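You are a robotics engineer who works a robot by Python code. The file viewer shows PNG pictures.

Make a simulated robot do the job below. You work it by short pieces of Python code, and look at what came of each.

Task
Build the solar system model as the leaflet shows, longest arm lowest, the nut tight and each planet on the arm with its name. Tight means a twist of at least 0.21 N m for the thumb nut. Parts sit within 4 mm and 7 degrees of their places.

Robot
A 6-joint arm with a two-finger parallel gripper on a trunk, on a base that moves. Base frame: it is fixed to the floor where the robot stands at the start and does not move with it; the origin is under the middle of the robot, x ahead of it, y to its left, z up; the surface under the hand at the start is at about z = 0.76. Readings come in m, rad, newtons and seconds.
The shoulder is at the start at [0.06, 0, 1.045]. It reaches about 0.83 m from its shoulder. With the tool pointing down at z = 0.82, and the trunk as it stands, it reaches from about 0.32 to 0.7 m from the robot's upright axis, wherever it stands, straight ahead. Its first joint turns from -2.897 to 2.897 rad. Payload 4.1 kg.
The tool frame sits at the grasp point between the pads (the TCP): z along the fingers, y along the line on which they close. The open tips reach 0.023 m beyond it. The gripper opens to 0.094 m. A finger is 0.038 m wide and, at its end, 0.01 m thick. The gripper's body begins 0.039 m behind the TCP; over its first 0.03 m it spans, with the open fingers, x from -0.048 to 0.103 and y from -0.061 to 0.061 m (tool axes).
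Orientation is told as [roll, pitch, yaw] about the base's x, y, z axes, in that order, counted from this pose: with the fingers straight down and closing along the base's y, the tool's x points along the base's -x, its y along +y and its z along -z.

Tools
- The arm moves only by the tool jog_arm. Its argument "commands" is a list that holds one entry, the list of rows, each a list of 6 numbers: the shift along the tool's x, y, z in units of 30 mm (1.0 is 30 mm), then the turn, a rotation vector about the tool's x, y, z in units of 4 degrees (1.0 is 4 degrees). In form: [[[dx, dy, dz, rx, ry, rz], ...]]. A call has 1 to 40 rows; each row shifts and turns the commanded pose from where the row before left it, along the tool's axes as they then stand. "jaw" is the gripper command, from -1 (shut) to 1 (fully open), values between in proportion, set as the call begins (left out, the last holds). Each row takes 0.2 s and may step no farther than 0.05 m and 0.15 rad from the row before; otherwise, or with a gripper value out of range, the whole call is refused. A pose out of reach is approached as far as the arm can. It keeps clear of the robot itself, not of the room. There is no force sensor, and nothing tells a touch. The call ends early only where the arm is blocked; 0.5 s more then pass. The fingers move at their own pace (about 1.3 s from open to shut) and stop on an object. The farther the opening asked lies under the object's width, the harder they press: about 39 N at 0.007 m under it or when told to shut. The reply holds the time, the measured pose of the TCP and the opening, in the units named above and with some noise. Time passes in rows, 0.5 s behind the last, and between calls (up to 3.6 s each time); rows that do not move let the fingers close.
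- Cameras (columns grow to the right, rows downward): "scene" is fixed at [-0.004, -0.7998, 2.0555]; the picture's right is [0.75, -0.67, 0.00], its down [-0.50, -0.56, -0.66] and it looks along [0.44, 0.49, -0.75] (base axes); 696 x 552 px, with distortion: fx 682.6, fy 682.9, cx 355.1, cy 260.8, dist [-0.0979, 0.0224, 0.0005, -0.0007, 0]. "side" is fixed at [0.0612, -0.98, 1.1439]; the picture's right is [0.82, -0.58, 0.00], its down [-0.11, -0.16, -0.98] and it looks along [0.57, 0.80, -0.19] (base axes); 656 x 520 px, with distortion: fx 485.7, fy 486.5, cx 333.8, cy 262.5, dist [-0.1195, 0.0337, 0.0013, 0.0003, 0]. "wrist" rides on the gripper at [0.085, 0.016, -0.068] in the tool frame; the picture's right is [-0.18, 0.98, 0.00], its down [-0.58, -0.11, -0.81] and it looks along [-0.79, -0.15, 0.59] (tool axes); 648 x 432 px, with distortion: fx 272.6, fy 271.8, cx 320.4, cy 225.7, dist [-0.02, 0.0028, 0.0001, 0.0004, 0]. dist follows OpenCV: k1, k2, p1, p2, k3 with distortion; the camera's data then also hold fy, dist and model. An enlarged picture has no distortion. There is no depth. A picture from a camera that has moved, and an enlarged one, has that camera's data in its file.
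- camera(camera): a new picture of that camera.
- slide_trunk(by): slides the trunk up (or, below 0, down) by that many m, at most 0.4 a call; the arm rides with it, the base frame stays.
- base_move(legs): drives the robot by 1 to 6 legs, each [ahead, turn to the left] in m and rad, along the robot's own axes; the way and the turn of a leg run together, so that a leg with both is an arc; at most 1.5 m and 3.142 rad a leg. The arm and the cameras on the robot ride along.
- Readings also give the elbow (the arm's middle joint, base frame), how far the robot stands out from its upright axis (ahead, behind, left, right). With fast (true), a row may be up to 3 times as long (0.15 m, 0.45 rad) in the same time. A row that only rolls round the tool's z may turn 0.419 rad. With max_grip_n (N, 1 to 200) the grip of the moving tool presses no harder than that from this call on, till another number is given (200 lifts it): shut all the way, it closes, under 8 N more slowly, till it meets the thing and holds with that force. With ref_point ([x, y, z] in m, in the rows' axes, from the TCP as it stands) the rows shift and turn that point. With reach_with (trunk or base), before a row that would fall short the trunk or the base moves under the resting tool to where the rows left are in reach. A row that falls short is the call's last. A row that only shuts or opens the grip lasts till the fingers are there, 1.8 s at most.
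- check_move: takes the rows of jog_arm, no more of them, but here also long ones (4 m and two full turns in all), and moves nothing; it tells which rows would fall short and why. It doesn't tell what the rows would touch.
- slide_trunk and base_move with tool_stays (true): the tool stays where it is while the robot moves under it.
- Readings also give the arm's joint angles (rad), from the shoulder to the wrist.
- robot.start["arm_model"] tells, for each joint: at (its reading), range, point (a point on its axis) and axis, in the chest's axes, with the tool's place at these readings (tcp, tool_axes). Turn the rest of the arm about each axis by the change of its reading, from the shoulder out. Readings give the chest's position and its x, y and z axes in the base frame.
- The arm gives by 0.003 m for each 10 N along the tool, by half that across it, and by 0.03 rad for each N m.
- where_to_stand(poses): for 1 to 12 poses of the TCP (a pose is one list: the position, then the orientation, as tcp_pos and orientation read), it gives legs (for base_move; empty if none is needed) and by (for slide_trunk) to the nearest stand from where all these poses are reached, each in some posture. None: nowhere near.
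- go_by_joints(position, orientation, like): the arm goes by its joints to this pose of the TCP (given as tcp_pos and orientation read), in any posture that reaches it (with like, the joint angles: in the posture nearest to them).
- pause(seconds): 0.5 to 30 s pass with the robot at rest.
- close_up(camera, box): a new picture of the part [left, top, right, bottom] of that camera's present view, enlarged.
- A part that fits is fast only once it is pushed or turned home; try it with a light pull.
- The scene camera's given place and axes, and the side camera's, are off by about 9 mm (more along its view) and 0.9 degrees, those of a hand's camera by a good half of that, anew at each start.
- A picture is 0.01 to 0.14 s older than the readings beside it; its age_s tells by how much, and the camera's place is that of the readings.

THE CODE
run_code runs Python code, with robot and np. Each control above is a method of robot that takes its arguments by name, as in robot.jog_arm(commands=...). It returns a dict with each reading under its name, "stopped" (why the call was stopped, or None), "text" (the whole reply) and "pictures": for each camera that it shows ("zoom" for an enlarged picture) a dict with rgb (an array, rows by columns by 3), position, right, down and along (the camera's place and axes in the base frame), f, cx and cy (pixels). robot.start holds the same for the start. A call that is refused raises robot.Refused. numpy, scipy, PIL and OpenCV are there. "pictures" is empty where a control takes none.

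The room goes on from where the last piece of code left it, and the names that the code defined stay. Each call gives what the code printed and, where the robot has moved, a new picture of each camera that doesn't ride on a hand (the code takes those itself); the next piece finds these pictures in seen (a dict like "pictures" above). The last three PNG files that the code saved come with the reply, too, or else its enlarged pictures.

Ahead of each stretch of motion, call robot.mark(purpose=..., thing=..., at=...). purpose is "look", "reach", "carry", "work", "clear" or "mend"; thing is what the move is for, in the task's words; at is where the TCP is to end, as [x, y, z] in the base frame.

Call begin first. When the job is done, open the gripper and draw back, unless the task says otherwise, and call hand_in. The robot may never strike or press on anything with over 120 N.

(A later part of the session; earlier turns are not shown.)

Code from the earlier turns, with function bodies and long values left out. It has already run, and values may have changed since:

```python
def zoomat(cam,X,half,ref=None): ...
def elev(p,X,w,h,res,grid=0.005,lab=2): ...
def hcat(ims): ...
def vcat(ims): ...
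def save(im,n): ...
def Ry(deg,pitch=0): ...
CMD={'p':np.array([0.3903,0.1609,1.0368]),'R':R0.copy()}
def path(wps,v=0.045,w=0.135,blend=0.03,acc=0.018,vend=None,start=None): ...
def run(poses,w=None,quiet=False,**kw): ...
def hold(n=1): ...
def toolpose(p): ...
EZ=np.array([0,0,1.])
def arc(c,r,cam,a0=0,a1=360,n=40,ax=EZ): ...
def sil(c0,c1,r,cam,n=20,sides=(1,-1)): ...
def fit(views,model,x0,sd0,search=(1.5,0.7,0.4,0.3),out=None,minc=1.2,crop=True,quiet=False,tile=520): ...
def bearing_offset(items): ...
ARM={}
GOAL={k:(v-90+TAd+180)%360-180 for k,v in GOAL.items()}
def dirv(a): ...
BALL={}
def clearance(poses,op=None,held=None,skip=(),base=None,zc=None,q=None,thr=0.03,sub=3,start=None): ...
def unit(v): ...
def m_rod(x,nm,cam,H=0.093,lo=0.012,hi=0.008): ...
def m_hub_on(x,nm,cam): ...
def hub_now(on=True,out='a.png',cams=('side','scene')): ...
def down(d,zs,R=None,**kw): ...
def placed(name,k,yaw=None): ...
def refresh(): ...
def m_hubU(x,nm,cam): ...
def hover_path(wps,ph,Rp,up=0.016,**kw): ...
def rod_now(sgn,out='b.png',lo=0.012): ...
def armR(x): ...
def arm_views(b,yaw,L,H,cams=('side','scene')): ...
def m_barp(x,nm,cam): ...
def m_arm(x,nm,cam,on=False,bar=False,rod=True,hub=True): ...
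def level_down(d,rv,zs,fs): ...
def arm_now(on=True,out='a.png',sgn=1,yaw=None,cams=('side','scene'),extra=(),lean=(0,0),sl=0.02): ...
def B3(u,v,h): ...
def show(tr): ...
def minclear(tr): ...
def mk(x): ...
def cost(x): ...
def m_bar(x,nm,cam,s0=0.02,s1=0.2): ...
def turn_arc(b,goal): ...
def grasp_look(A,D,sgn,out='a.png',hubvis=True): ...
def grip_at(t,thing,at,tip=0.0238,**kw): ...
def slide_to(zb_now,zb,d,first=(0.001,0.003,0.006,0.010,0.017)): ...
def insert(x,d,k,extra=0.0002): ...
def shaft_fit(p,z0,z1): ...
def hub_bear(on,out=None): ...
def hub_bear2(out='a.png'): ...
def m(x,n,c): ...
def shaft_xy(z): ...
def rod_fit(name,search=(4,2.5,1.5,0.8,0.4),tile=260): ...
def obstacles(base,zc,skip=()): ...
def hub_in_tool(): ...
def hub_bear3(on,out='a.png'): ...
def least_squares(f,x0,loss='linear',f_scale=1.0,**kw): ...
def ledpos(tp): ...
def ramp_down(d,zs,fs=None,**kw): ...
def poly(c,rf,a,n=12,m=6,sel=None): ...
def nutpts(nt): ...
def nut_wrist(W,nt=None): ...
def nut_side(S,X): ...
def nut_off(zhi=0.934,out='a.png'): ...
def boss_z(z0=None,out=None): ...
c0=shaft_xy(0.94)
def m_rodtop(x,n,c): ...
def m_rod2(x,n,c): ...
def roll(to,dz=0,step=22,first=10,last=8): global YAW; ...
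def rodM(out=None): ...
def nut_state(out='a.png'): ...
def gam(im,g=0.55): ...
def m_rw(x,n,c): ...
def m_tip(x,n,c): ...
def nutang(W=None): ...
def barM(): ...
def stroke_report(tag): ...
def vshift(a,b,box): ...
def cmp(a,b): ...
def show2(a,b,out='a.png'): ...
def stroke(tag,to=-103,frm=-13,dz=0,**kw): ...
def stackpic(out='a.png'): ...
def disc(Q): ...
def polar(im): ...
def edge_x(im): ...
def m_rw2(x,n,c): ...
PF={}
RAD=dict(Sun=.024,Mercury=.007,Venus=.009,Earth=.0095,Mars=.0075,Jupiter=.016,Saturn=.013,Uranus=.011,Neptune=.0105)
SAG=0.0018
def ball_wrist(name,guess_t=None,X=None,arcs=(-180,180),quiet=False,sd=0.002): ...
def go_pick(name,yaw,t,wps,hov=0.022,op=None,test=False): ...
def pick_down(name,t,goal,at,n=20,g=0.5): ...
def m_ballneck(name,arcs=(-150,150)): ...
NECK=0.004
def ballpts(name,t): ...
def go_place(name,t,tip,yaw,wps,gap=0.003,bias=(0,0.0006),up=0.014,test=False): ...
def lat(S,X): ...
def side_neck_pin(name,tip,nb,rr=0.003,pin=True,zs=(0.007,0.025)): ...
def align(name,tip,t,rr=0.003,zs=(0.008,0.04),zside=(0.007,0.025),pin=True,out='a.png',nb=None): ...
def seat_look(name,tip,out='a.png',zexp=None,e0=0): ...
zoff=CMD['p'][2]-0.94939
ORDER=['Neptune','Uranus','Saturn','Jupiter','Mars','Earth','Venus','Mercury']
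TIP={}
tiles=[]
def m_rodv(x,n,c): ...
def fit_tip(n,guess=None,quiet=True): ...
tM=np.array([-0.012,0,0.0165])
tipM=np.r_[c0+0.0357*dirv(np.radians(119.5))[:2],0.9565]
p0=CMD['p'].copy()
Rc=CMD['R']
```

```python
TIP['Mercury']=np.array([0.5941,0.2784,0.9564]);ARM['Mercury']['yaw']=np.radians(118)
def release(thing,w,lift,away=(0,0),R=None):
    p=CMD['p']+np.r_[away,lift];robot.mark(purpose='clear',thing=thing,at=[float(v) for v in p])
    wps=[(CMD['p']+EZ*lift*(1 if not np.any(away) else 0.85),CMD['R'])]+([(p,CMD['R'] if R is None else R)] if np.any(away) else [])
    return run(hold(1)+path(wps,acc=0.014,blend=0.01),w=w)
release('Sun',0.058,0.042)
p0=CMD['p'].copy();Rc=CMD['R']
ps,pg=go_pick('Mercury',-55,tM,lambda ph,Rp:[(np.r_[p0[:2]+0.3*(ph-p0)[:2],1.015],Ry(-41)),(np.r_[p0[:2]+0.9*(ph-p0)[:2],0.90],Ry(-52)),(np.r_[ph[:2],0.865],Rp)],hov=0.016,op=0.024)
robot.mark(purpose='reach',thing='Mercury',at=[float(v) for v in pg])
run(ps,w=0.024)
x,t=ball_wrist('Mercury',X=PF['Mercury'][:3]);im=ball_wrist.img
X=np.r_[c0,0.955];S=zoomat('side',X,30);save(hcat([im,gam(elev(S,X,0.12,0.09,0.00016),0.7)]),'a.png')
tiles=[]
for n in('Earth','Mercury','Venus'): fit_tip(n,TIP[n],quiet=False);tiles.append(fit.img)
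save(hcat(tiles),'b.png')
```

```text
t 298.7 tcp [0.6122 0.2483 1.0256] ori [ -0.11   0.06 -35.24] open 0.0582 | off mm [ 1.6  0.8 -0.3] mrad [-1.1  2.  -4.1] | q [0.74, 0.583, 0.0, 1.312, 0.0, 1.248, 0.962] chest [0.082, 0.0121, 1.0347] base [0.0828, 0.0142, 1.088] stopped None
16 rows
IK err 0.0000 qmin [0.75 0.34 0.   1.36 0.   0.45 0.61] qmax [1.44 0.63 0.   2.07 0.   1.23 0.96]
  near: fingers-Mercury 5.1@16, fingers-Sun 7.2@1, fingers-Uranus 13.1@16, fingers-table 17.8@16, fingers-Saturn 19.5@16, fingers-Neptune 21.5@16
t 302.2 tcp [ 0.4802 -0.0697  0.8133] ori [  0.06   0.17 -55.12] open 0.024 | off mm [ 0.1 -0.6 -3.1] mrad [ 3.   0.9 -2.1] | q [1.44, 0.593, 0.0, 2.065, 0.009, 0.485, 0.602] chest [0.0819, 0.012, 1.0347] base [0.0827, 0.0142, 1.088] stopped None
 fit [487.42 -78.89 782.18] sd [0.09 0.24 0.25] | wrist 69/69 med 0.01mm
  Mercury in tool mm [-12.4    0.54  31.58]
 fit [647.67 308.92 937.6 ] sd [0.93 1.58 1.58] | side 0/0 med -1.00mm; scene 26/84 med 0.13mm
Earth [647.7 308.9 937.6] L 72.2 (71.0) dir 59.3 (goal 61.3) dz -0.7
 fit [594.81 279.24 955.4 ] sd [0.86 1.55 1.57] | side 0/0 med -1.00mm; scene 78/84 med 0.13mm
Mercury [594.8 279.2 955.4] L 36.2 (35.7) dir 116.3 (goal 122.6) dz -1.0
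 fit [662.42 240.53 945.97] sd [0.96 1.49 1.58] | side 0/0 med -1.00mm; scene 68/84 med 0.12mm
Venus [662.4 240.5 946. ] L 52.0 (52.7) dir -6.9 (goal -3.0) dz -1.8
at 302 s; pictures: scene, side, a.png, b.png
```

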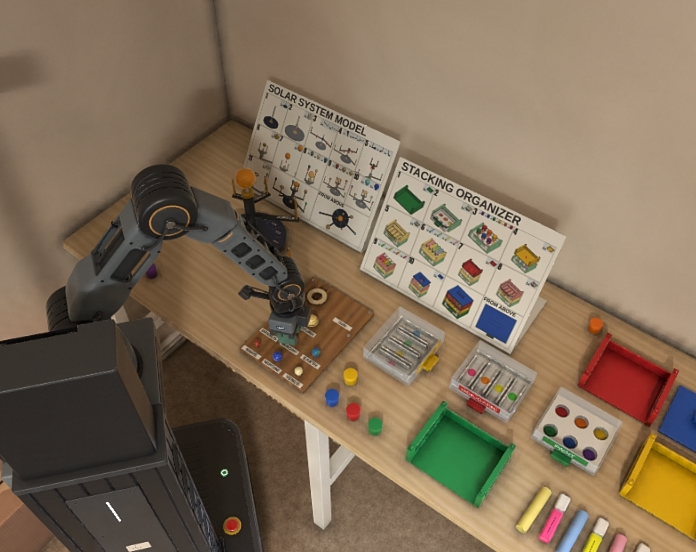

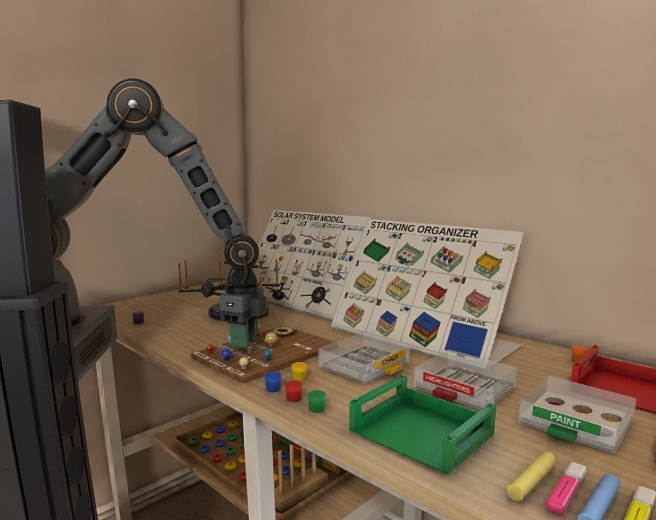

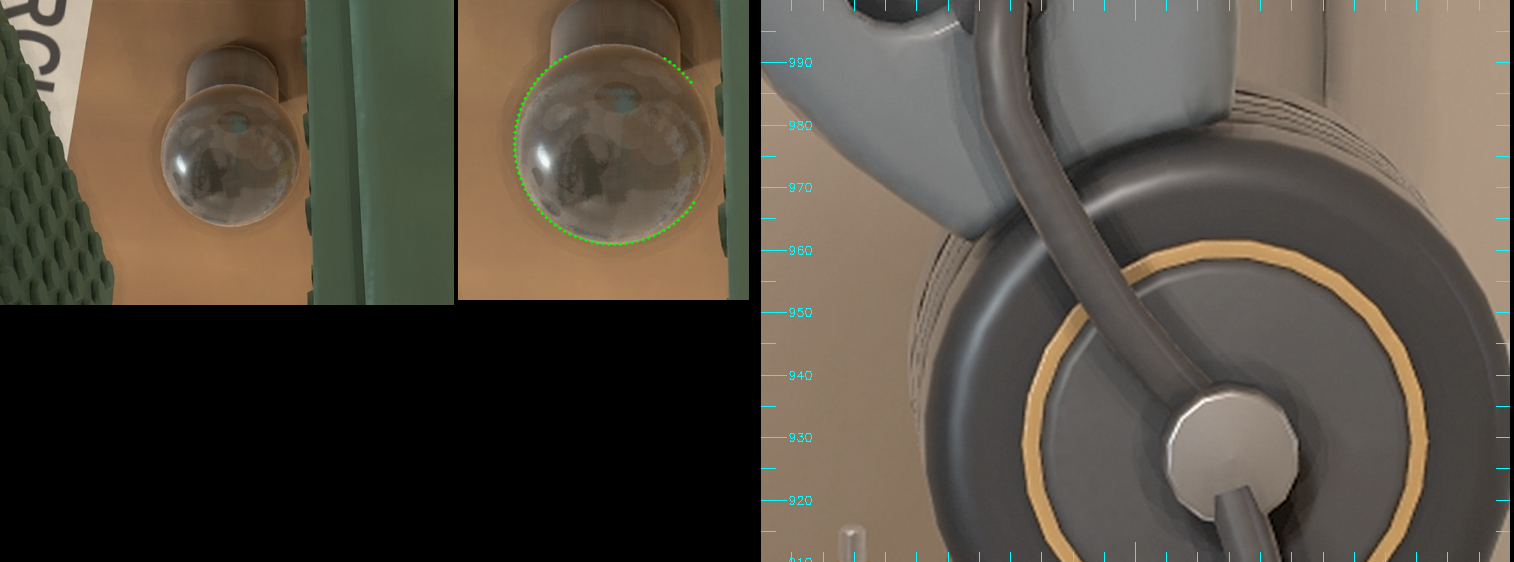

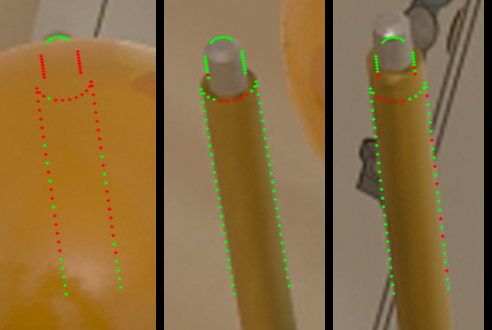

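```python
bt=pick_down('Mercury',t,tM,list(TIP['Mercury']+[0,0,0.022]),n=18)
def neck_wrist(name,t):
    "lean of the held planet's neck, seen from the wrist"
    r=RAD[name];W=ball_wrist.W;a,R=toolpose(W);b=a+R@t
    def m(x,n,c):
        u=np.array([x[0],x[1],1.]);u/=np.linalg.norm(u);nb=b-u*(r+NECK)
        return sil(nb+u*0.0003,nb+u*0.003,0.00465,c,10)+arc(nb,0.00465,c,-80,80,30,ax=u)
    x=fit([W],m,[0,0],[.1,.1],search=(1.5,1,0.6,0.3),minc=0.6,tile=300,quiet=True);print('  lean of the axis in tool mrad',np.round(R.T@np.r_[x,0]*1000,0)[:2]);return x
x=neck_wrist('Mercury',bt)
save(hcat([ball_wrist.img,fit.img]),'a.png')
```

```text
t 304.8 tcp [ 0.4795 -0.07    0.7982] ori [  0.06   0.17 -55.12] open 0.0127 | off mm [-0.9 -0.9 -3.1] mrad [ 3.   0.9 -2.1] | q [1.442, 0.637, 0.0, 2.056, 0.009, 0.45, 0.6] chest [0.0819, 0.0121, 1.0347] base [0.0828, 0.0142, 1.088] stopped None
 fit [486.32 -80.05 780.9 ] sd [0.32 1.08 0.99] | wrist 21/21 med 0.02mm
  Mercury in tool mm [-12.58  -0.08  17.18]
  lean of the axis in tool mrad [-5.  2.]
at 305 s; pictures: scene, side, a.png
```

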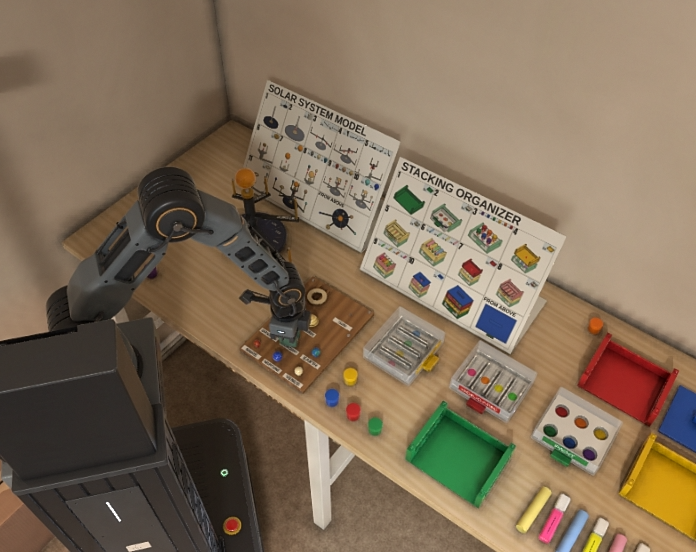

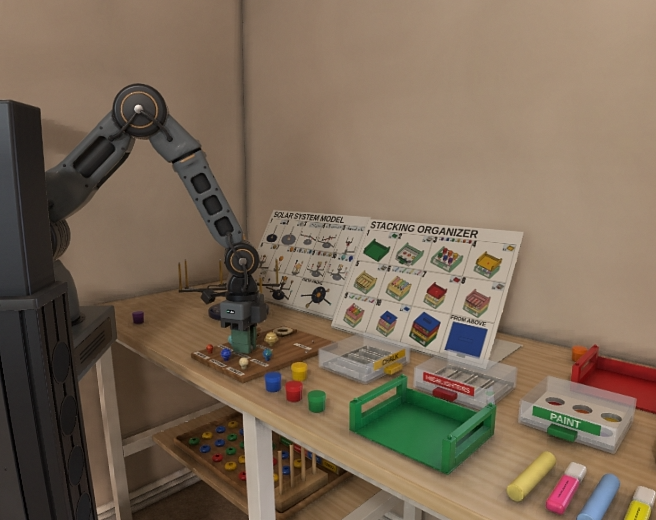

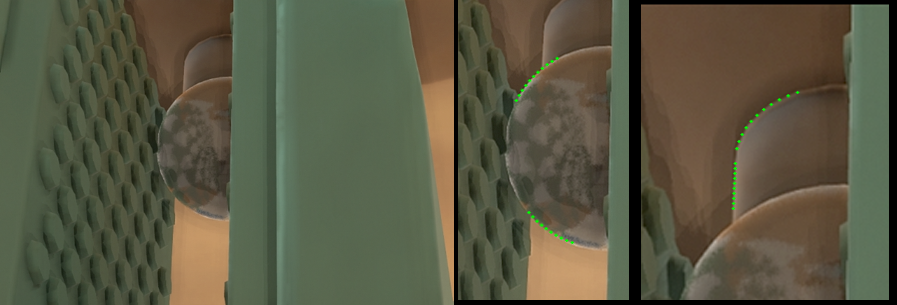

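```python
bt=np.array([-0.0123,0,0.0168])
p0=CMD['p'].copy();Rc=CMD['R']
ps=go_place('Mercury',bt,TIP['Mercury'],-56,lambda ph,Rp:[(p0+EZ*0.055,Rc),(np.array([0.505,0.09,0.985]),Rp),(np.r_[ph[:2]+[-0.035,-0.015],1.014],Rp),(np.r_[ph[:2]+[-0.001,0.002],1.012],Rp)],up=0.012,test=True)
```

```text
18 rows [0.5872 0.2892 0.989 ]
IK err 0.0000 qmin [0.65 0.23 0.   1.38 0.   0.48 0.61] qmax [1.44 0.6  0.   2.09 0.   1.19 1.42]
  near: held-Mercury arm 5.2@17, fingers-Sun 5.4@16, held-Sun 5.5@17, fingers-Mercury arm 10.3@17, fingers-Uranus 14.3@0, held-table 17.6@0, fingers-table 22.4@0, fingers-Saturn 25.4@0, fingers-Neptune 28.4@0
[ 0.48  -0.069  0.812][ 0.48  -0.069  0.835][ 0.482 -0.059  0.863][ 0.487 -0.028  0.89 ][0.492 0.004 0.916][0.497 0.036 0.942][0.502 0.069 0.968][0.508 0.103 0.987][0.519 0.143 0.993][0.529 0.183 1.   ][0.539 0.223 1.006][0.55  0.262 1.012][0.57  0.283 1.013][0.585 0.29  1.009][0.587 0.289 1.001][0.587 0.289 0.995][0.587 0.289 0.991][0.587 0.289 0.989]
at 305 s; pictures: none, as the robot has not moved
```

```python
run([(p0+EZ*0.004,Rc)]+ps)
def align(name,tip,t,zs=(0.008,0.046),zside=(0.007,0.025),out='a.png',fitball=True,sides=(1,-1)):
    if fitball: xw,t2=ball_wrist(name,t);iw=ball_wrist.img
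    else: t2=t;iw=np.zeros((10,10,3),np.uint8)
    W=zoomat('wrist',tip-EZ*0.012,85);a,R=toolpose(W);xw=a+R@t2;e=lat(W,tip)
    B=fit([W],lambda x,n,c:sil(tip+e*x[0]-EZ*zs[0],tip+e*x[0]-EZ*zs[1],x[1],c,50,sides),[0,0.003],[.002,.00003],search=(2,1.2,0.6,0.3),minc=0.6,tile=300);ib=fit.img;B=tip+e*B[0]
    nb0=np.r_[tip[:2],CMD['p'][2]-SAG-t2[2]-RAD[name]-NECK]
    S,A2,B2=side_neck_pin(name,tip,nb0,0.00295,True,zside)
    d=bearing_offset([(W,xw,B),(S,A2,B2)]);gap=A2[2]-B2[2];align.W=W;align.S=S;align.neck=A2[2];align.top=B2[2]
    print('to axis mm',np.round(d*1000,2),'neck above pin top %.2f'%(gap*1000),'pin top %.2f neck %.2f'%(B2[2]*1000,A2[2]*1000))
    save(vcat([hcat([gam(W['rgb'],0.75),ib,iw[:,-300:]]),side_neck_pin.img]),out);return d,gap,t2
d,gap,_=align('Mercury',TIP['Mercury'],bt,fitball=False)
```

```text
t 308.9 tcp [0.5878 0.2881 0.9875] ori [ -0.06   0.17 -56.09] open 0.0122 | off mm [ 0.6 -1.1 -1.5] mrad [ 1.9  2.5 -1.6] | q [0.651, 0.595, 0.0, 1.405, 0.003, 1.141, 1.415] chest [0.0819, 0.0121, 1.0347] base [0.0828, 0.0142, 1.088] stopped None
 fit [-0.5   2.99] sd [0.02 0.02] | wrist 59/59 med 0.02mm
   wrist across [0.93 0.36] 0.39 mm; own fit [  0.37   0.11 -14.22]
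   side across [-0.92  0.38] -0.64 mm; own fit [ 0.59 -0.25 -3.22]
to axis mm [ 0.55 -0.35] neck above pin top 3.22 pin top 956.34 neck 959.56
at 309 s; pictures: scene, side, a.png
```

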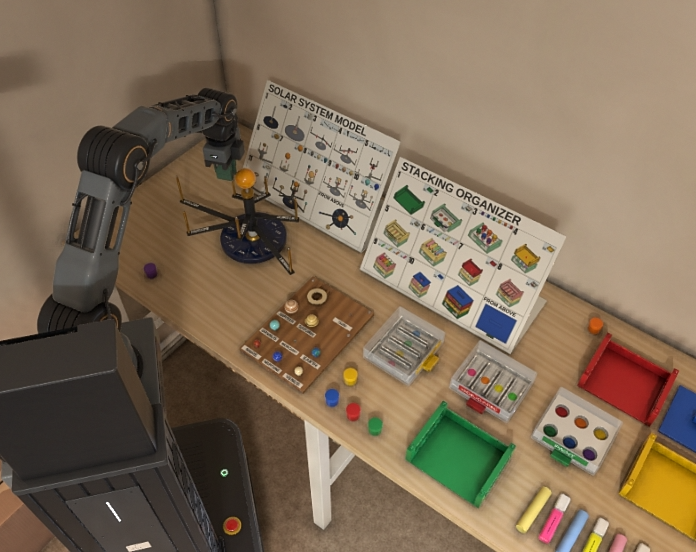

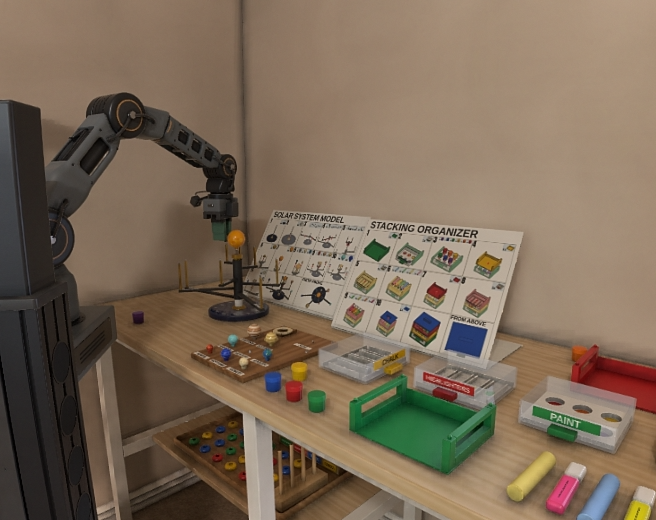

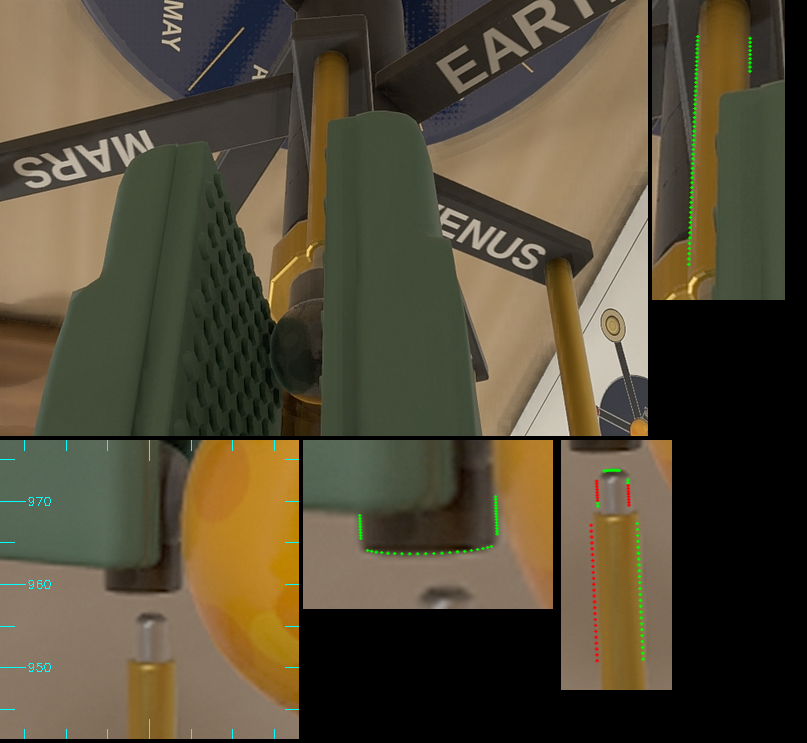

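```python
def side_neck_pin(name,tip,nb,rr=0.003,pin=True,zs=(0.007,0.025)):
    S=zoomat('side',tip,22);e=lat(S,tip)
    def m1(x,n,c):
        b=nb+e*x[0]+EZ*x[1];return sil(b+EZ*0.0006,b+EZ*0.0030,x[2],c,14)+arc(b,x[2],c,-65,65,20)
    A=fit([S],m1,[0,0,0.0046],[.002,.002,.0002],search=(2,1.2,0.6,0.3),minc=0.5,tile=250,quiet=True);i1=fit.img
    def m2(x,n,c):
        b=tip+e*x[0]+EZ*x[1];cur=sil(b-EZ*zs[0],b-EZ*zs[1],x[2],c,24)
        if pin: cur+=sil(b-EZ*0.0012,b-EZ*0.0045,x[2]-0.001,c,10)+arc(b,0.00125,c,130,230,10)+arc(b-EZ*0.0053,x[2],c,-50,50,10)
        return cur
    B=fit([S],m2,[0,0,0.00287],[.002,.002,.0003],search=(1.5,1,0.6,0.4),minc=0.4,tile=250,quiet=True);i2=fit.img
    print('   side radii',round(A[2]*1000,2),round(B[2]*1000,2))
    side_neck_pin.img=hcat([gam(elev(S,tip+EZ*0.003,0.036,0.036,0.00012),0.7),i1,i2])
    return S,nb+e*A[0]+EZ*A[1],tip+e*B[0]+EZ*B[1]
ramp_down(np.array([0.0007,-0.00075])*0.55,[0.0006,0.0014,0.0022],fs=[0.5,1,1])
d,gap,_=align('Mercury',TIP['Mercury'],bt,fitball=False)
```

```text
t 309.7 tcp [0.5868 0.2872 0.9852] ori [  0.06   0.17 -56.09] open 0.0122 | off mm [-0.8 -1.6 -1.6] mrad [ 3.   0.8 -1.6] | q [0.653, 0.599, 0.0, 1.407, 0.003, 1.136, 1.414] chest [0.0819, 0.0121, 1.0347] base [0.0828, 0.0142, 1.088] stopped None
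 fit [0.67 3.  ] sd [0.02 0.02] | wrist 58/58 med 0.02mm
   side radii 4.58 2.68
   wrist across [0.93 0.36] -0.05 mm; own fit [ -0.26   0.54 -11.83]
   side across [-0.92  0.39] -0.04 mm; own fit [ 0.03 -0.01 -0.84]
to axis mm [-0.01 -0.12] neck above pin top 0.84 pin top 956.43 neck 957.27
at 310 s; pictures: scene, side, a.png
```

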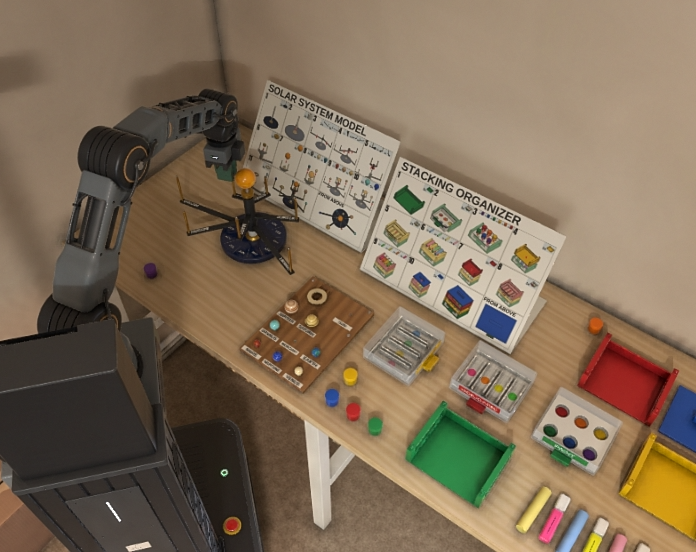

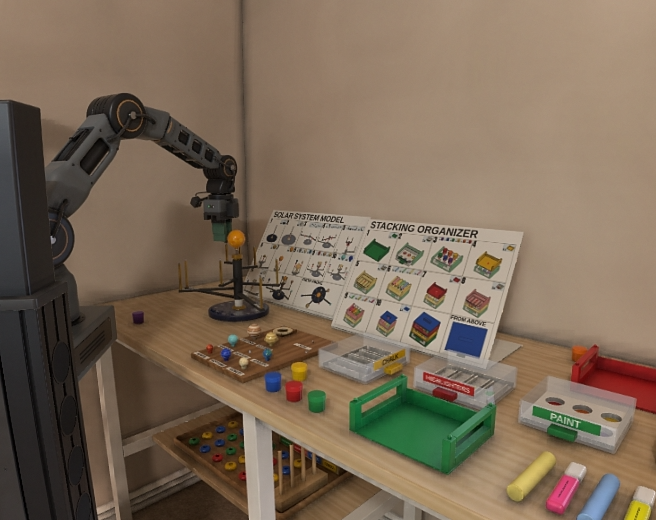

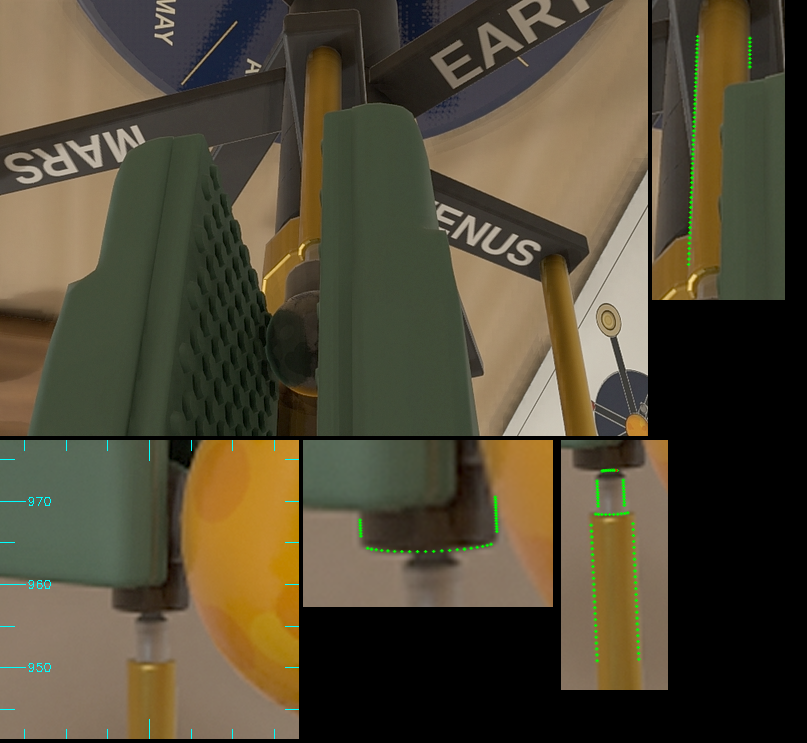

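```python
def press(name,d,gap,pre=0.0032,g=0.5):
    global zoff
    zoff=CMD['p'][2]-align.neck;T=gap+0.0053+pre;n=int(np.ceil(T/0.0019))
    ramp_down(np.array(d)*g,list(T*np.arange(1,n+1)/n),fs=[min(1,(i+1)/2) for i in range(n)])
def seat_look(name,tip,out='a.png',wrist=True):
    S=zoomat('side',tip,22);z=CMD['p'][2]-zoff
    im=gam(elev(S,tip-EZ*0.002,0.03,0.03,0.00006,grid=0.001,lab=5),0.7)
    W=zoomat('wrist',tip,70)
    save(hcat([im,gam(W['rgb'],0.75)]),out);print('neck would be at %.2f if free; shoulder at %.2f'%(z*1000,(align.top-0.0053)*1000))
press('Mercury',d,gap);seat_look('Mercury',TIP['Mercury'])
```

```text
t 310.9 tcp [0.5874 0.288  0.9791] ori [  0.     0.06 -56.21] open 0.0122 | off mm [-0.2 -0.7  1.6] mrad [ 0.8  0.6 -3.6] | q [0.651, 0.607, 0.0, 1.415, 0.002, 1.121, 1.417] chest [0.0816, 0.0119, 1.0349] base [0.0827, 0.0142, 1.088] stopped None
neck would be at 947.93 if free; shoulder at 951.13
at 311 s; pictures: scene, side, a.png
```

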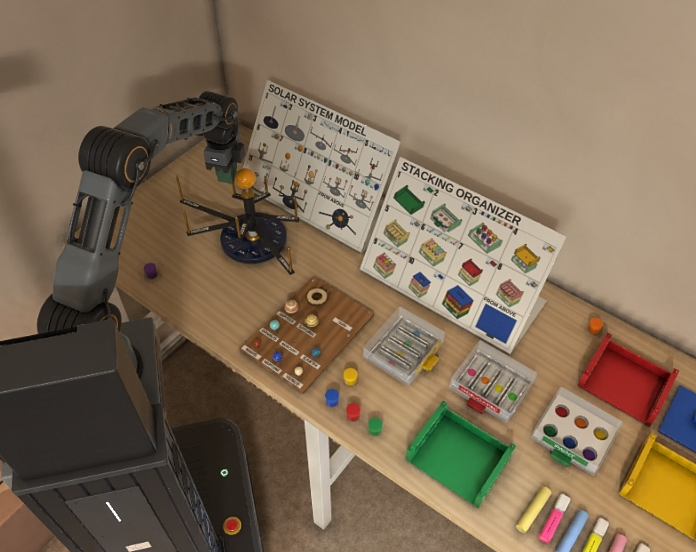

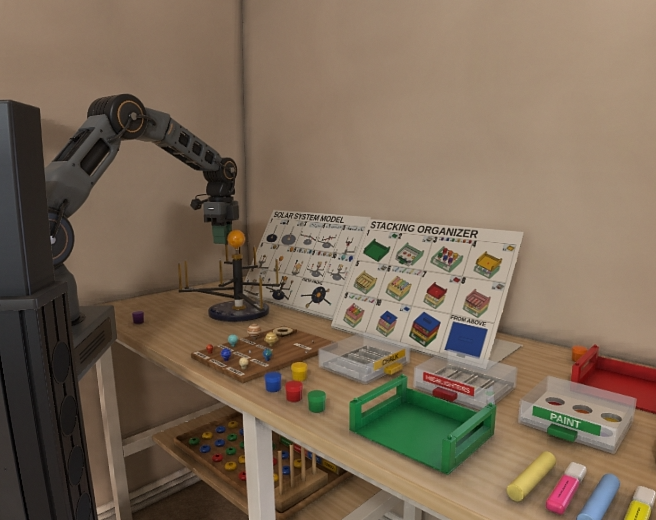

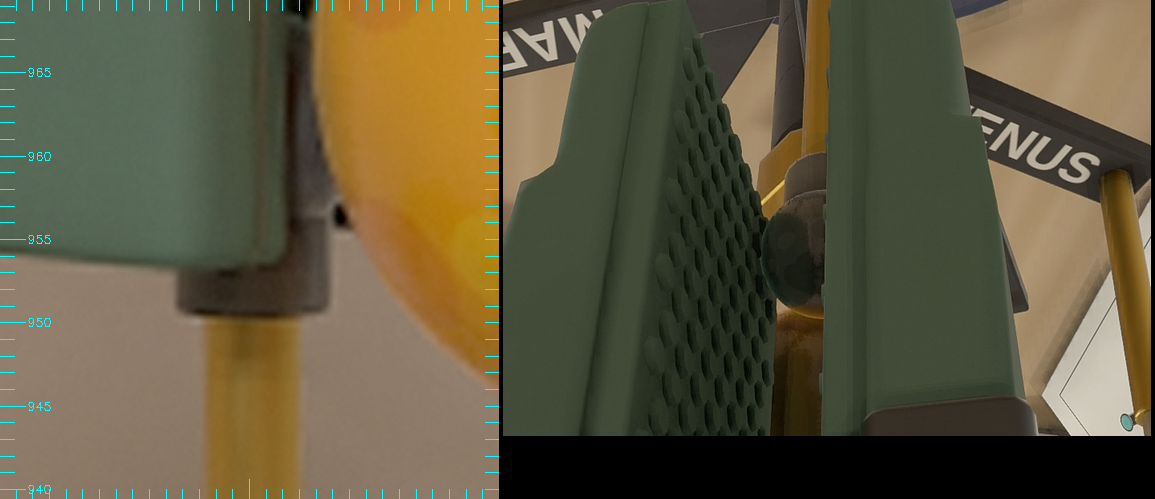

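```python
ramp_down([0,0],[-0.002,-0.0038,-0.0048]);seat_look('Mercury',TIP['Mercury'])
BALL['Mercury']=(TIP['Mercury']+EZ*(-0.0056+NECK+0.007),0.007)
ARM['Earth']['yaw']=np.radians(59.3);TIP['Earth']=np.r_[c0+0.071*dirv(np.radians(59.3))[:2],0.9385]
for yw,tx in((-5,0),(-25,0),(-45,0),(-60,0),(-75,0),(-95,0),(-25,0.006),(-45,0.008)):
    tV=np.array([tx,0,0.016]);Rp=Ry(yw);pz=TIP['Venus']+EZ*(-0.0055+NECK+0.009)-Rp@tV
    print(yw,tx);clearance([(pz+EZ*0.03,Rp),(pz+EZ*0.01,Rp),(pz,Rp)],op=0.025,start=(pz+EZ*0.06,Rp))
    cam=pz+EZ*0.008+Rp@[0.085,0.016,-0.068];s_,r_=BALL['Sun']
    for dz in(0.015,-0.01,-0.03):
        X=TIP['Venus']+EZ*dz;u=(X-cam)/np.linalg.norm(X-cam);print('   sight line past Sun %.1f'%((np.linalg.norm(np.cross(s_-cam,u))-r_)*1000),end='')
    print()
```

```text
t 311.7 tcp [0.5875 0.2878 0.9793] ori [ -0.11   0.17 -56.21] open 0.0122 | off mm [-0.1 -0.9 -3. ] mrad [ 1.4  3.3 -3.6] | q [0.653, 0.606, 0.0, 1.414, 0.003, 1.124, 1.414] chest [0.082, 0.0122, 1.0346] base [0.0828, 0.0142, 1.086] stopped None
neck would be at 952.73 if free; shoulder at 951.13
-5 0
IK err 0.0000 qmin [0.78 0.78 0.   1.05 0.   1.24 0.4 ] qmax [0.78 0.81 0.   1.09 0.   1.31 0.4 ]
  near: fingers-Venus arm 9.7@2, fingers-Sun 12.1@1, body-Sun 25.2@2
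   sight line past Sun 9.3   sight line past Sun -0.4   sight line past Sun -6.3
-25 0
IK err 0.0000 qmin [0.78 0.78 0.   1.05 0.   1.24 0.75] qmax [0.78 0.81 0.   1.09 0.   1.31 0.75]
  near: fingers-Sun 6.7@1, fingers-Venus arm 9.6@2, body-Sun 23.5@2, fingers-shaft 27.0@2
   sight line past Sun 14.4   sight line past Sun 7.6   sight line past Sun 4.6
-45 0
IK err 0.0000 qmin [0.78 0.78 0.   1.05 0.   1.24 1.09] qmax [0.78 0.81 0.   1.09 0.   1.31 1.09]
  near: fingers-Sun -0.9@2, fingers-Venus arm 9.6@2, body-Sun 19.7@2, fingers-shaft 21.1@2
   sight line past Sun 21.1   sight line past Sun 17.5   sight line past Sun 17.0
-60 0
IK err 0.0000 qmin [0.78 0.78 0.   1.05 0.   1.24 1.36] qmax [0.78 0.81 0.   1.09 0.   1.31 1.36]
  near: fingers-Sun -2.8@2, fingers-Venus arm 9.5@2, body-Sun 17.5@2, fingers-shaft 20.5@2
   sight line past Sun 25.4   sight line past Sun 24.3   sight line past Sun 25.3
-75 0
IK err 0.0000 qmin [0.78 0.78 0.   1.05 0.   1.24 1.62] qmax [0.78 0.81 0.   1.09 0.   1.31 1.62]
  near: fingers-Sun 0.3@2, fingers-Venus arm 9.5@2, body-Sun 17.2@2, fingers-shaft 23.8@2
   sight line past Sun 28.2   sight line past Sun 29.7   sight line past Sun 32.4
-95 0
IK err 0.0000 qmin [0.78 0.78 0.   1.05 0.   1.24 1.97] qmax [0.78 0.81 0.   1.09 0.   1.31 1.97]
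  near: fingers-Sun 3.4@2, fingers-Venus arm 9.5@2, body-Sun 17.4@2, fingers-shaft 26.8@2
   sight line past Sun 29.2   sight line past Sun 34.6   sight line past Sun 39.6
-25 0.006
IK err 0.0000 qmin [0.79 0.8  0.   1.01 0.   1.25 0.74] qmax [0.79 0.83 0.   1.06 0.   1.32 0.74]
  near: fingers-Venus arm 9.6@2, fingers-Sun 12.7@1, body-Sun 26.8@2
   sight line past Sun 15.6   sight line past Sun 8.9   sight line past Sun 5.8
-45 0.008
IK err 0.0000 qmin [0.79 0.8  0.   1.02 0.   1.25 1.08] qmax [0.79 0.82 0.   1.07 0.   1.32 1.08]
  near: fingers-Sun 6.7@2, fingers-Venus arm 9.5@2, body-Sun 22.9@2, fingers-shaft 27.9@2
   sight line past Sun 22.0   sight line past Sun 18.4   sight line past Sun 17.6
at 312 s; pictures: scene, side, a.png
```

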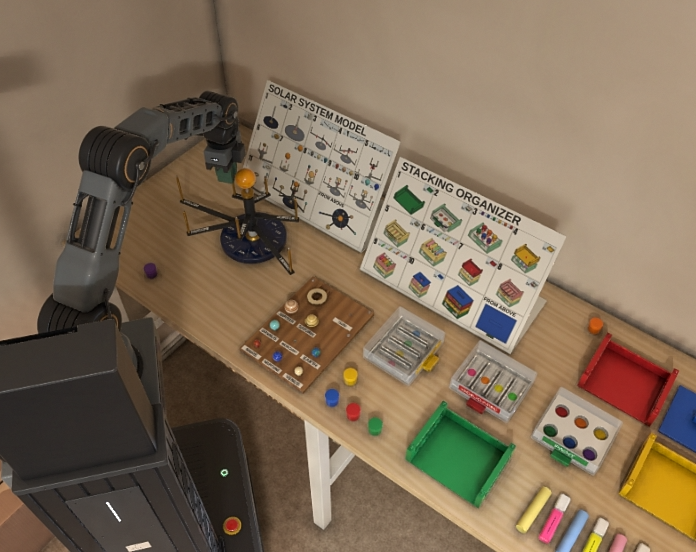

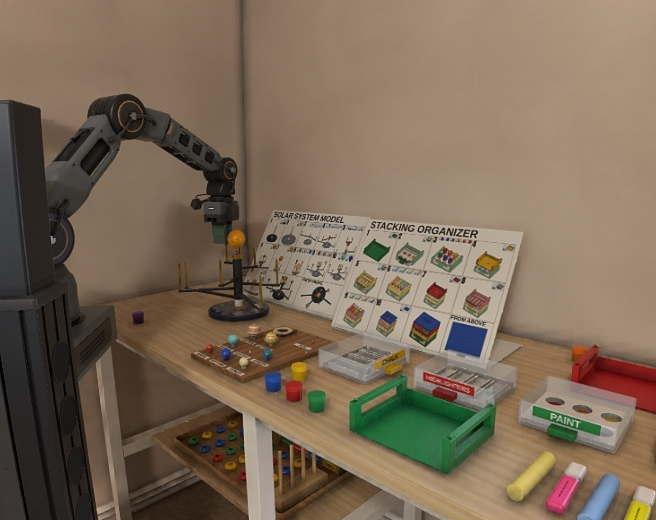

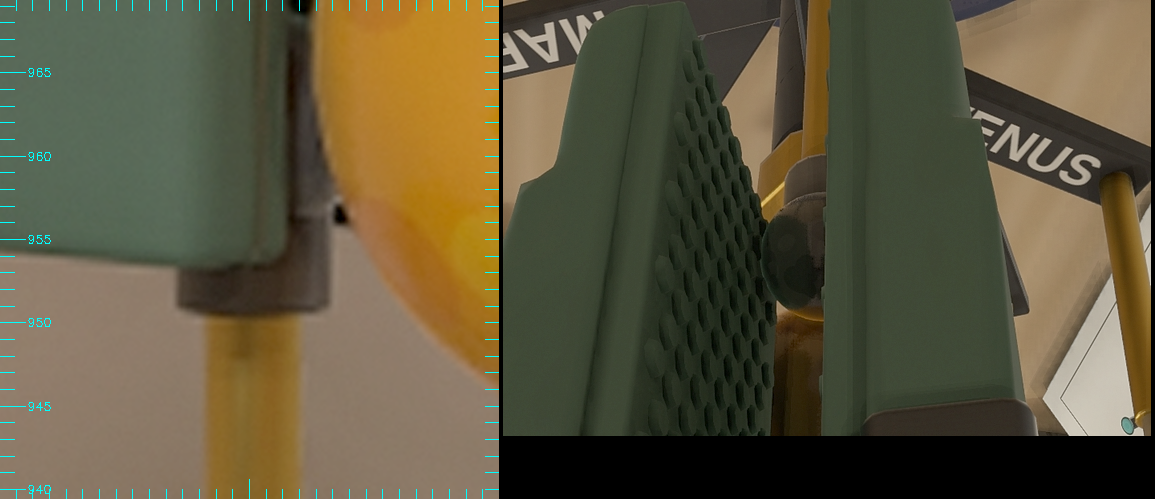

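```python
tV=np.array([0.006,0,0.016])
p0=CMD['p'].copy();Rc=CMD['R']
def reach_ps(name,yaw,t,mids,hov=0.016,op=0.03,lead=None):
    "lift (mids), travel and sink to just above the planet"
    return go_pick(name,yaw,t,lambda ph,Rp:mids(ph,Rp)+[(np.r_[ph[:2],ph[2]+0.05],Rp)],hov=hov,op=op,test=True)
ps,pg=reach_ps('Venus',-30,tV,lambda ph,Rp:[(p0+[-0.002,0.003,0.03],Rc),(np.array([0.545,0.265,1.015]),Rc),(np.array([0.495,0.10,0.985]),Ry(-42)),(np.r_[ph[:2]+[0.008,0.04],0.895],Rp)],op=0.026)
```

```text
19 rows
IK err 0.0000 qmin [ 0.65  0.19  0.    1.39  0.    0.47 -0.05] qmax [1.66 0.64 0.   2.13 0.   1.18 1.42]
  near: fingers-Venus 4.1@19, fingers-Mercury 5.7@0, fingers-Sun 6.5@0, fingers-Mercury arm 11.9@0, fingers-Earth 16.6@19, fingers-table 19.1@19, fingers-Neptune 24.3@19
[0.587 0.29  0.994][0.579 0.287 1.01 ][0.553 0.269 1.014][0.535 0.232 1.009][0.522 0.19  1.001][0.51  0.149 0.994][0.498 0.108 0.986][0.489 0.067 0.971][0.481 0.028 0.954][ 0.473 -0.012  0.938][ 0.465 -0.052  0.921][ 0.458 -0.092  0.904][ 0.45  -0.13   0.883][ 0.446 -0.15   0.861][ 0.445 -0.153  0.841][ 0.445 -0.153  0.832][ 0.445 -0.153  0.825][ 0.445 -0.153  0.82 ][ 0.445 -0.153  0.818]
at 312 s; pictures: none, as the robot has not moved
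```

```python
def letgo(thing,w):
    robot.mark(purpose='clear',thing=thing,at=[float(v) for v in CMD['p']+EZ*0.03]);run(hold(1),w=w,quiet=True)
letgo('Mercury',0.026)
robot.mark(purpose='reach',thing='Venus',at=[float(v) for v in pg])
run([(p0+EZ*0.005,Rc)]+ps)
x,t=ball_wrist('Venus',X=PF['Venus'][:3]);im=ball_wrist.img
Q=zoomat('scene',np.r_[c0,0.95],50);save(hcat([im,Q['rgb']]),'a.png')
```

```text
t 316.8 tcp [ 0.4433 -0.1539  0.8157] ori [ -0.23   0.17 -30.37] open 0.0267 | off mm [-2.1 -1.2 -2. ] mrad [-1.9  4.6 -6.4] | q [1.667, 0.6, 0.0, 2.044, -0.007, 0.499, -0.044] chest [0.0819, 0.012, 1.0347] base [0.0827, 0.0142, 1.088] stopped None
 fit [ 439.91 -150.45  784.07] sd [0.07 0.08 0.12] | wrist 90/90 med 0.01mm
  Venus in tool mm [ 4.75  0.76 31.2 ]
at 317 s; pictures: scene, side, a.png
```

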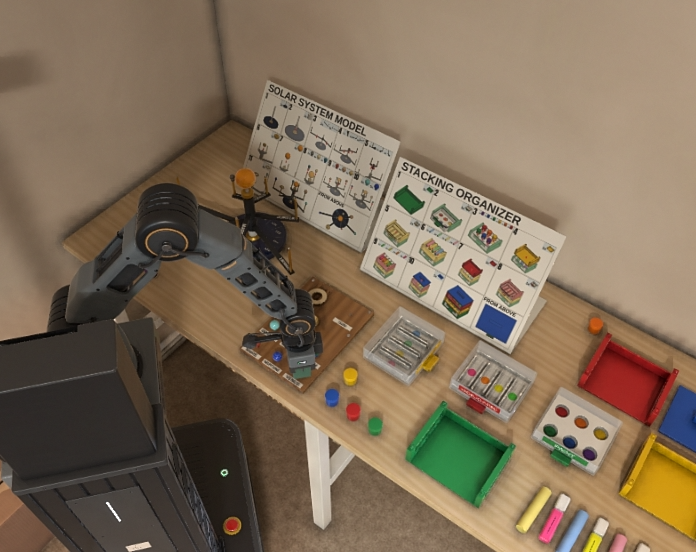

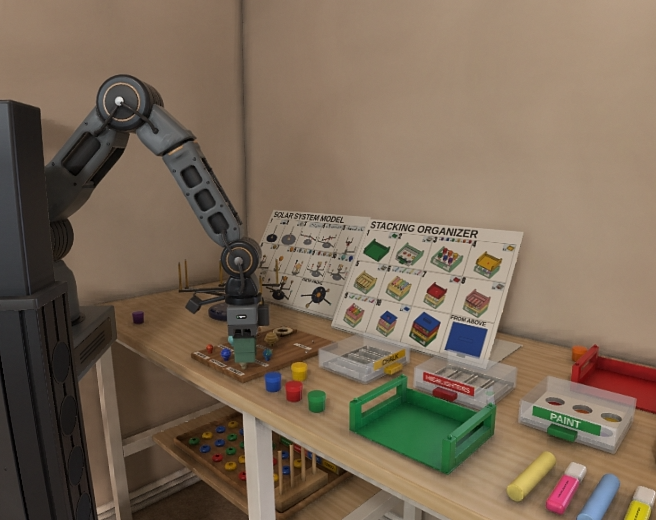

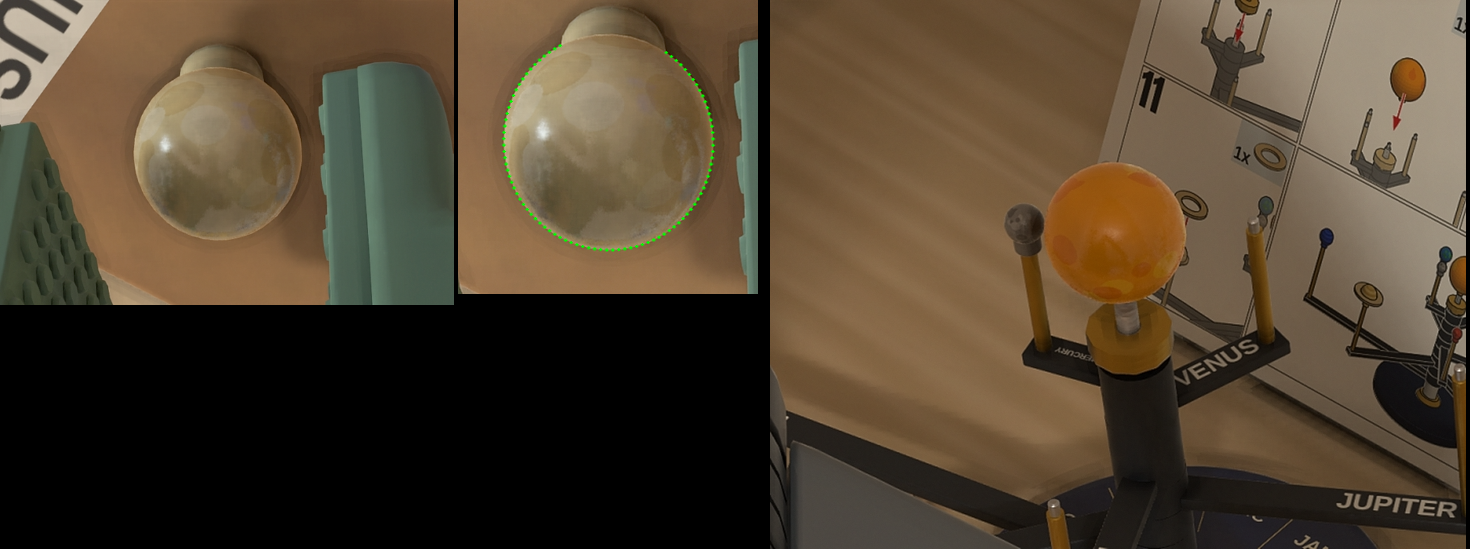

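```python
bt=pick_down('Venus',t,(0.0052,0,0.016),list(TIP['Venus']+[0,0,0.024]),n=18)
x=neck_wrist('Venus',bt);save(hcat([ball_wrist.img,fit.img]),'a.png')
p0=CMD['p'].copy();Rc=CMD['R']
ps=go_place('Venus',bt*[1,0,1],TIP['Venus'],-30,lambda ph,Rp:[(p0+EZ*0.055,Rc),(np.array([0.575,0.03,0.975]),Rp),(np.r_[ph[:2]+[0.003,-0.05],1.008],Rp),(np.r_[ph[:2],1.006],Rp)],up=0.012,test=True)
```

```text
t 319.2 tcp [ 0.4442 -0.1536  0.7998] ori [ -0.23   0.17 -30.37] open 0.0162 | off mm [-1.6 -1.1 -2.7] mrad [-1.9  4.6 -6.4] | q [1.665, 0.644, 0.0, 2.035, -0.007, 0.464, -0.042] chest [0.0819, 0.0121, 1.0347] base [0.0827, 0.0142, 1.088] stopped None
 fit [ 439.29 -150.11  784.46] sd [0.19 0.26 0.31] | wrist 38/38 med 0.01mm
  Venus in tool mm [ 5.31  0.09 15.73]
  lean of the axis in tool mrad [-14.   2.]
19 rows [0.6681 0.2402 0.9813]
IK err 0.0000 qmin [ 0.78  0.4   0.    1.02  0.    0.5  -0.05] qmax [1.66 0.82 0.   2.04 0.   1.32 0.83]
  near: held-Venus arm 5.9@18, fingers-Sun 10.3@16, fingers-Venus arm 12.4@18, held-table 18.0@0, fingers-Earth 19.6@0, held-Sun 19.9@17, fingers-table 23.7@0, fingers-Neptune 27.5@0
[ 0.446 -0.153  0.814][ 0.446 -0.153  0.837][ 0.453 -0.142  0.863][ 0.475 -0.112  0.884][ 0.497 -0.081  0.904][ 0.519 -0.05   0.924][ 0.54  -0.019  0.944][0.562 0.012 0.964][0.584 0.045 0.978][0.606 0.082 0.986][0.628 0.118 0.993][0.649 0.154 1.001][0.668 0.191 1.007][0.669 0.222 1.007][0.668 0.239 1.002][0.668 0.24  0.993][0.668 0.24  0.987][0.668 0.24  0.983][0.668 0.24  0.981]
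at 319 s; pictures: scene, side, a.png
```

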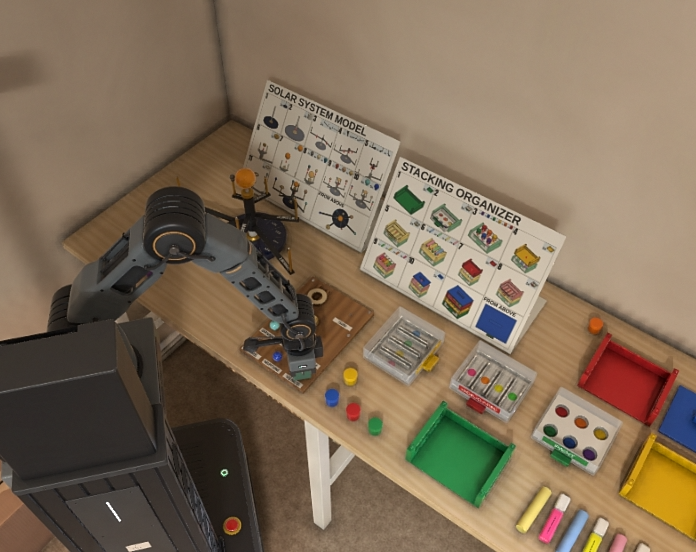

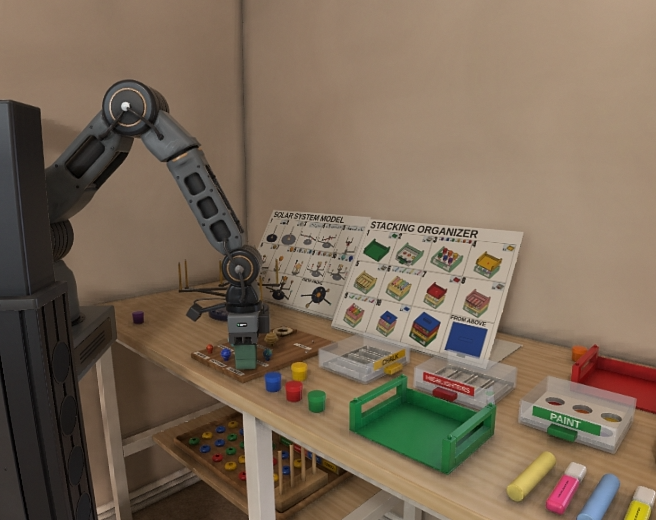

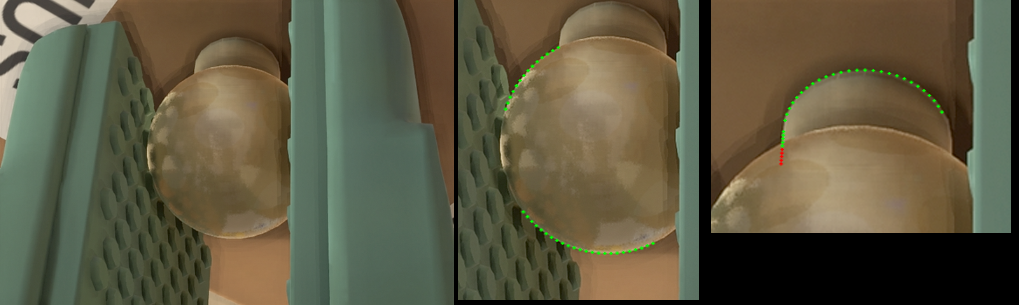

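```python
run([(p0+EZ*0.004,Rc)]+ps)
d,gap,_=align('Venus',TIP['Venus'],bt)
```

```text
t 323.5 tcp [0.6694 0.2388 0.9783] ori [ -0.23   0.17 -30.37] open 0.0162 | off mm [ 1.3 -1.4 -3. ] mrad [-1.9  4.6 -6.4] | q [0.785, 0.817, 0.0, 1.056, -0.002, 1.274, 0.833] chest [0.0819, 0.0121, 1.0347] base [0.0828, 0.0142, 1.088] stopped None
 fit [664.34 241.94 963.03] sd [0.21 0.28 0.33] | wrist 36/37 med 0.02mm
  Venus in tool mm [ 5.06  0.04 15.93]
 fit [-0.64  2.92] sd [0.01 0.01] | wrist 100/100 med 0.02mm
   side radii 4.43 2.82
   wrist across [0.72 0.7 ] 0.28 mm; own fit [ -0.37   0.79 -15.22]
   side across [-0.9   0.44] -0.01 mm; own fit [ 0.01 -0.01 -2.55]
to axis mm [0.14 0.26] neck above pin top 2.55 pin top 947.54 neck 950.09
at 323 s; pictures: scene, side, a.png
```

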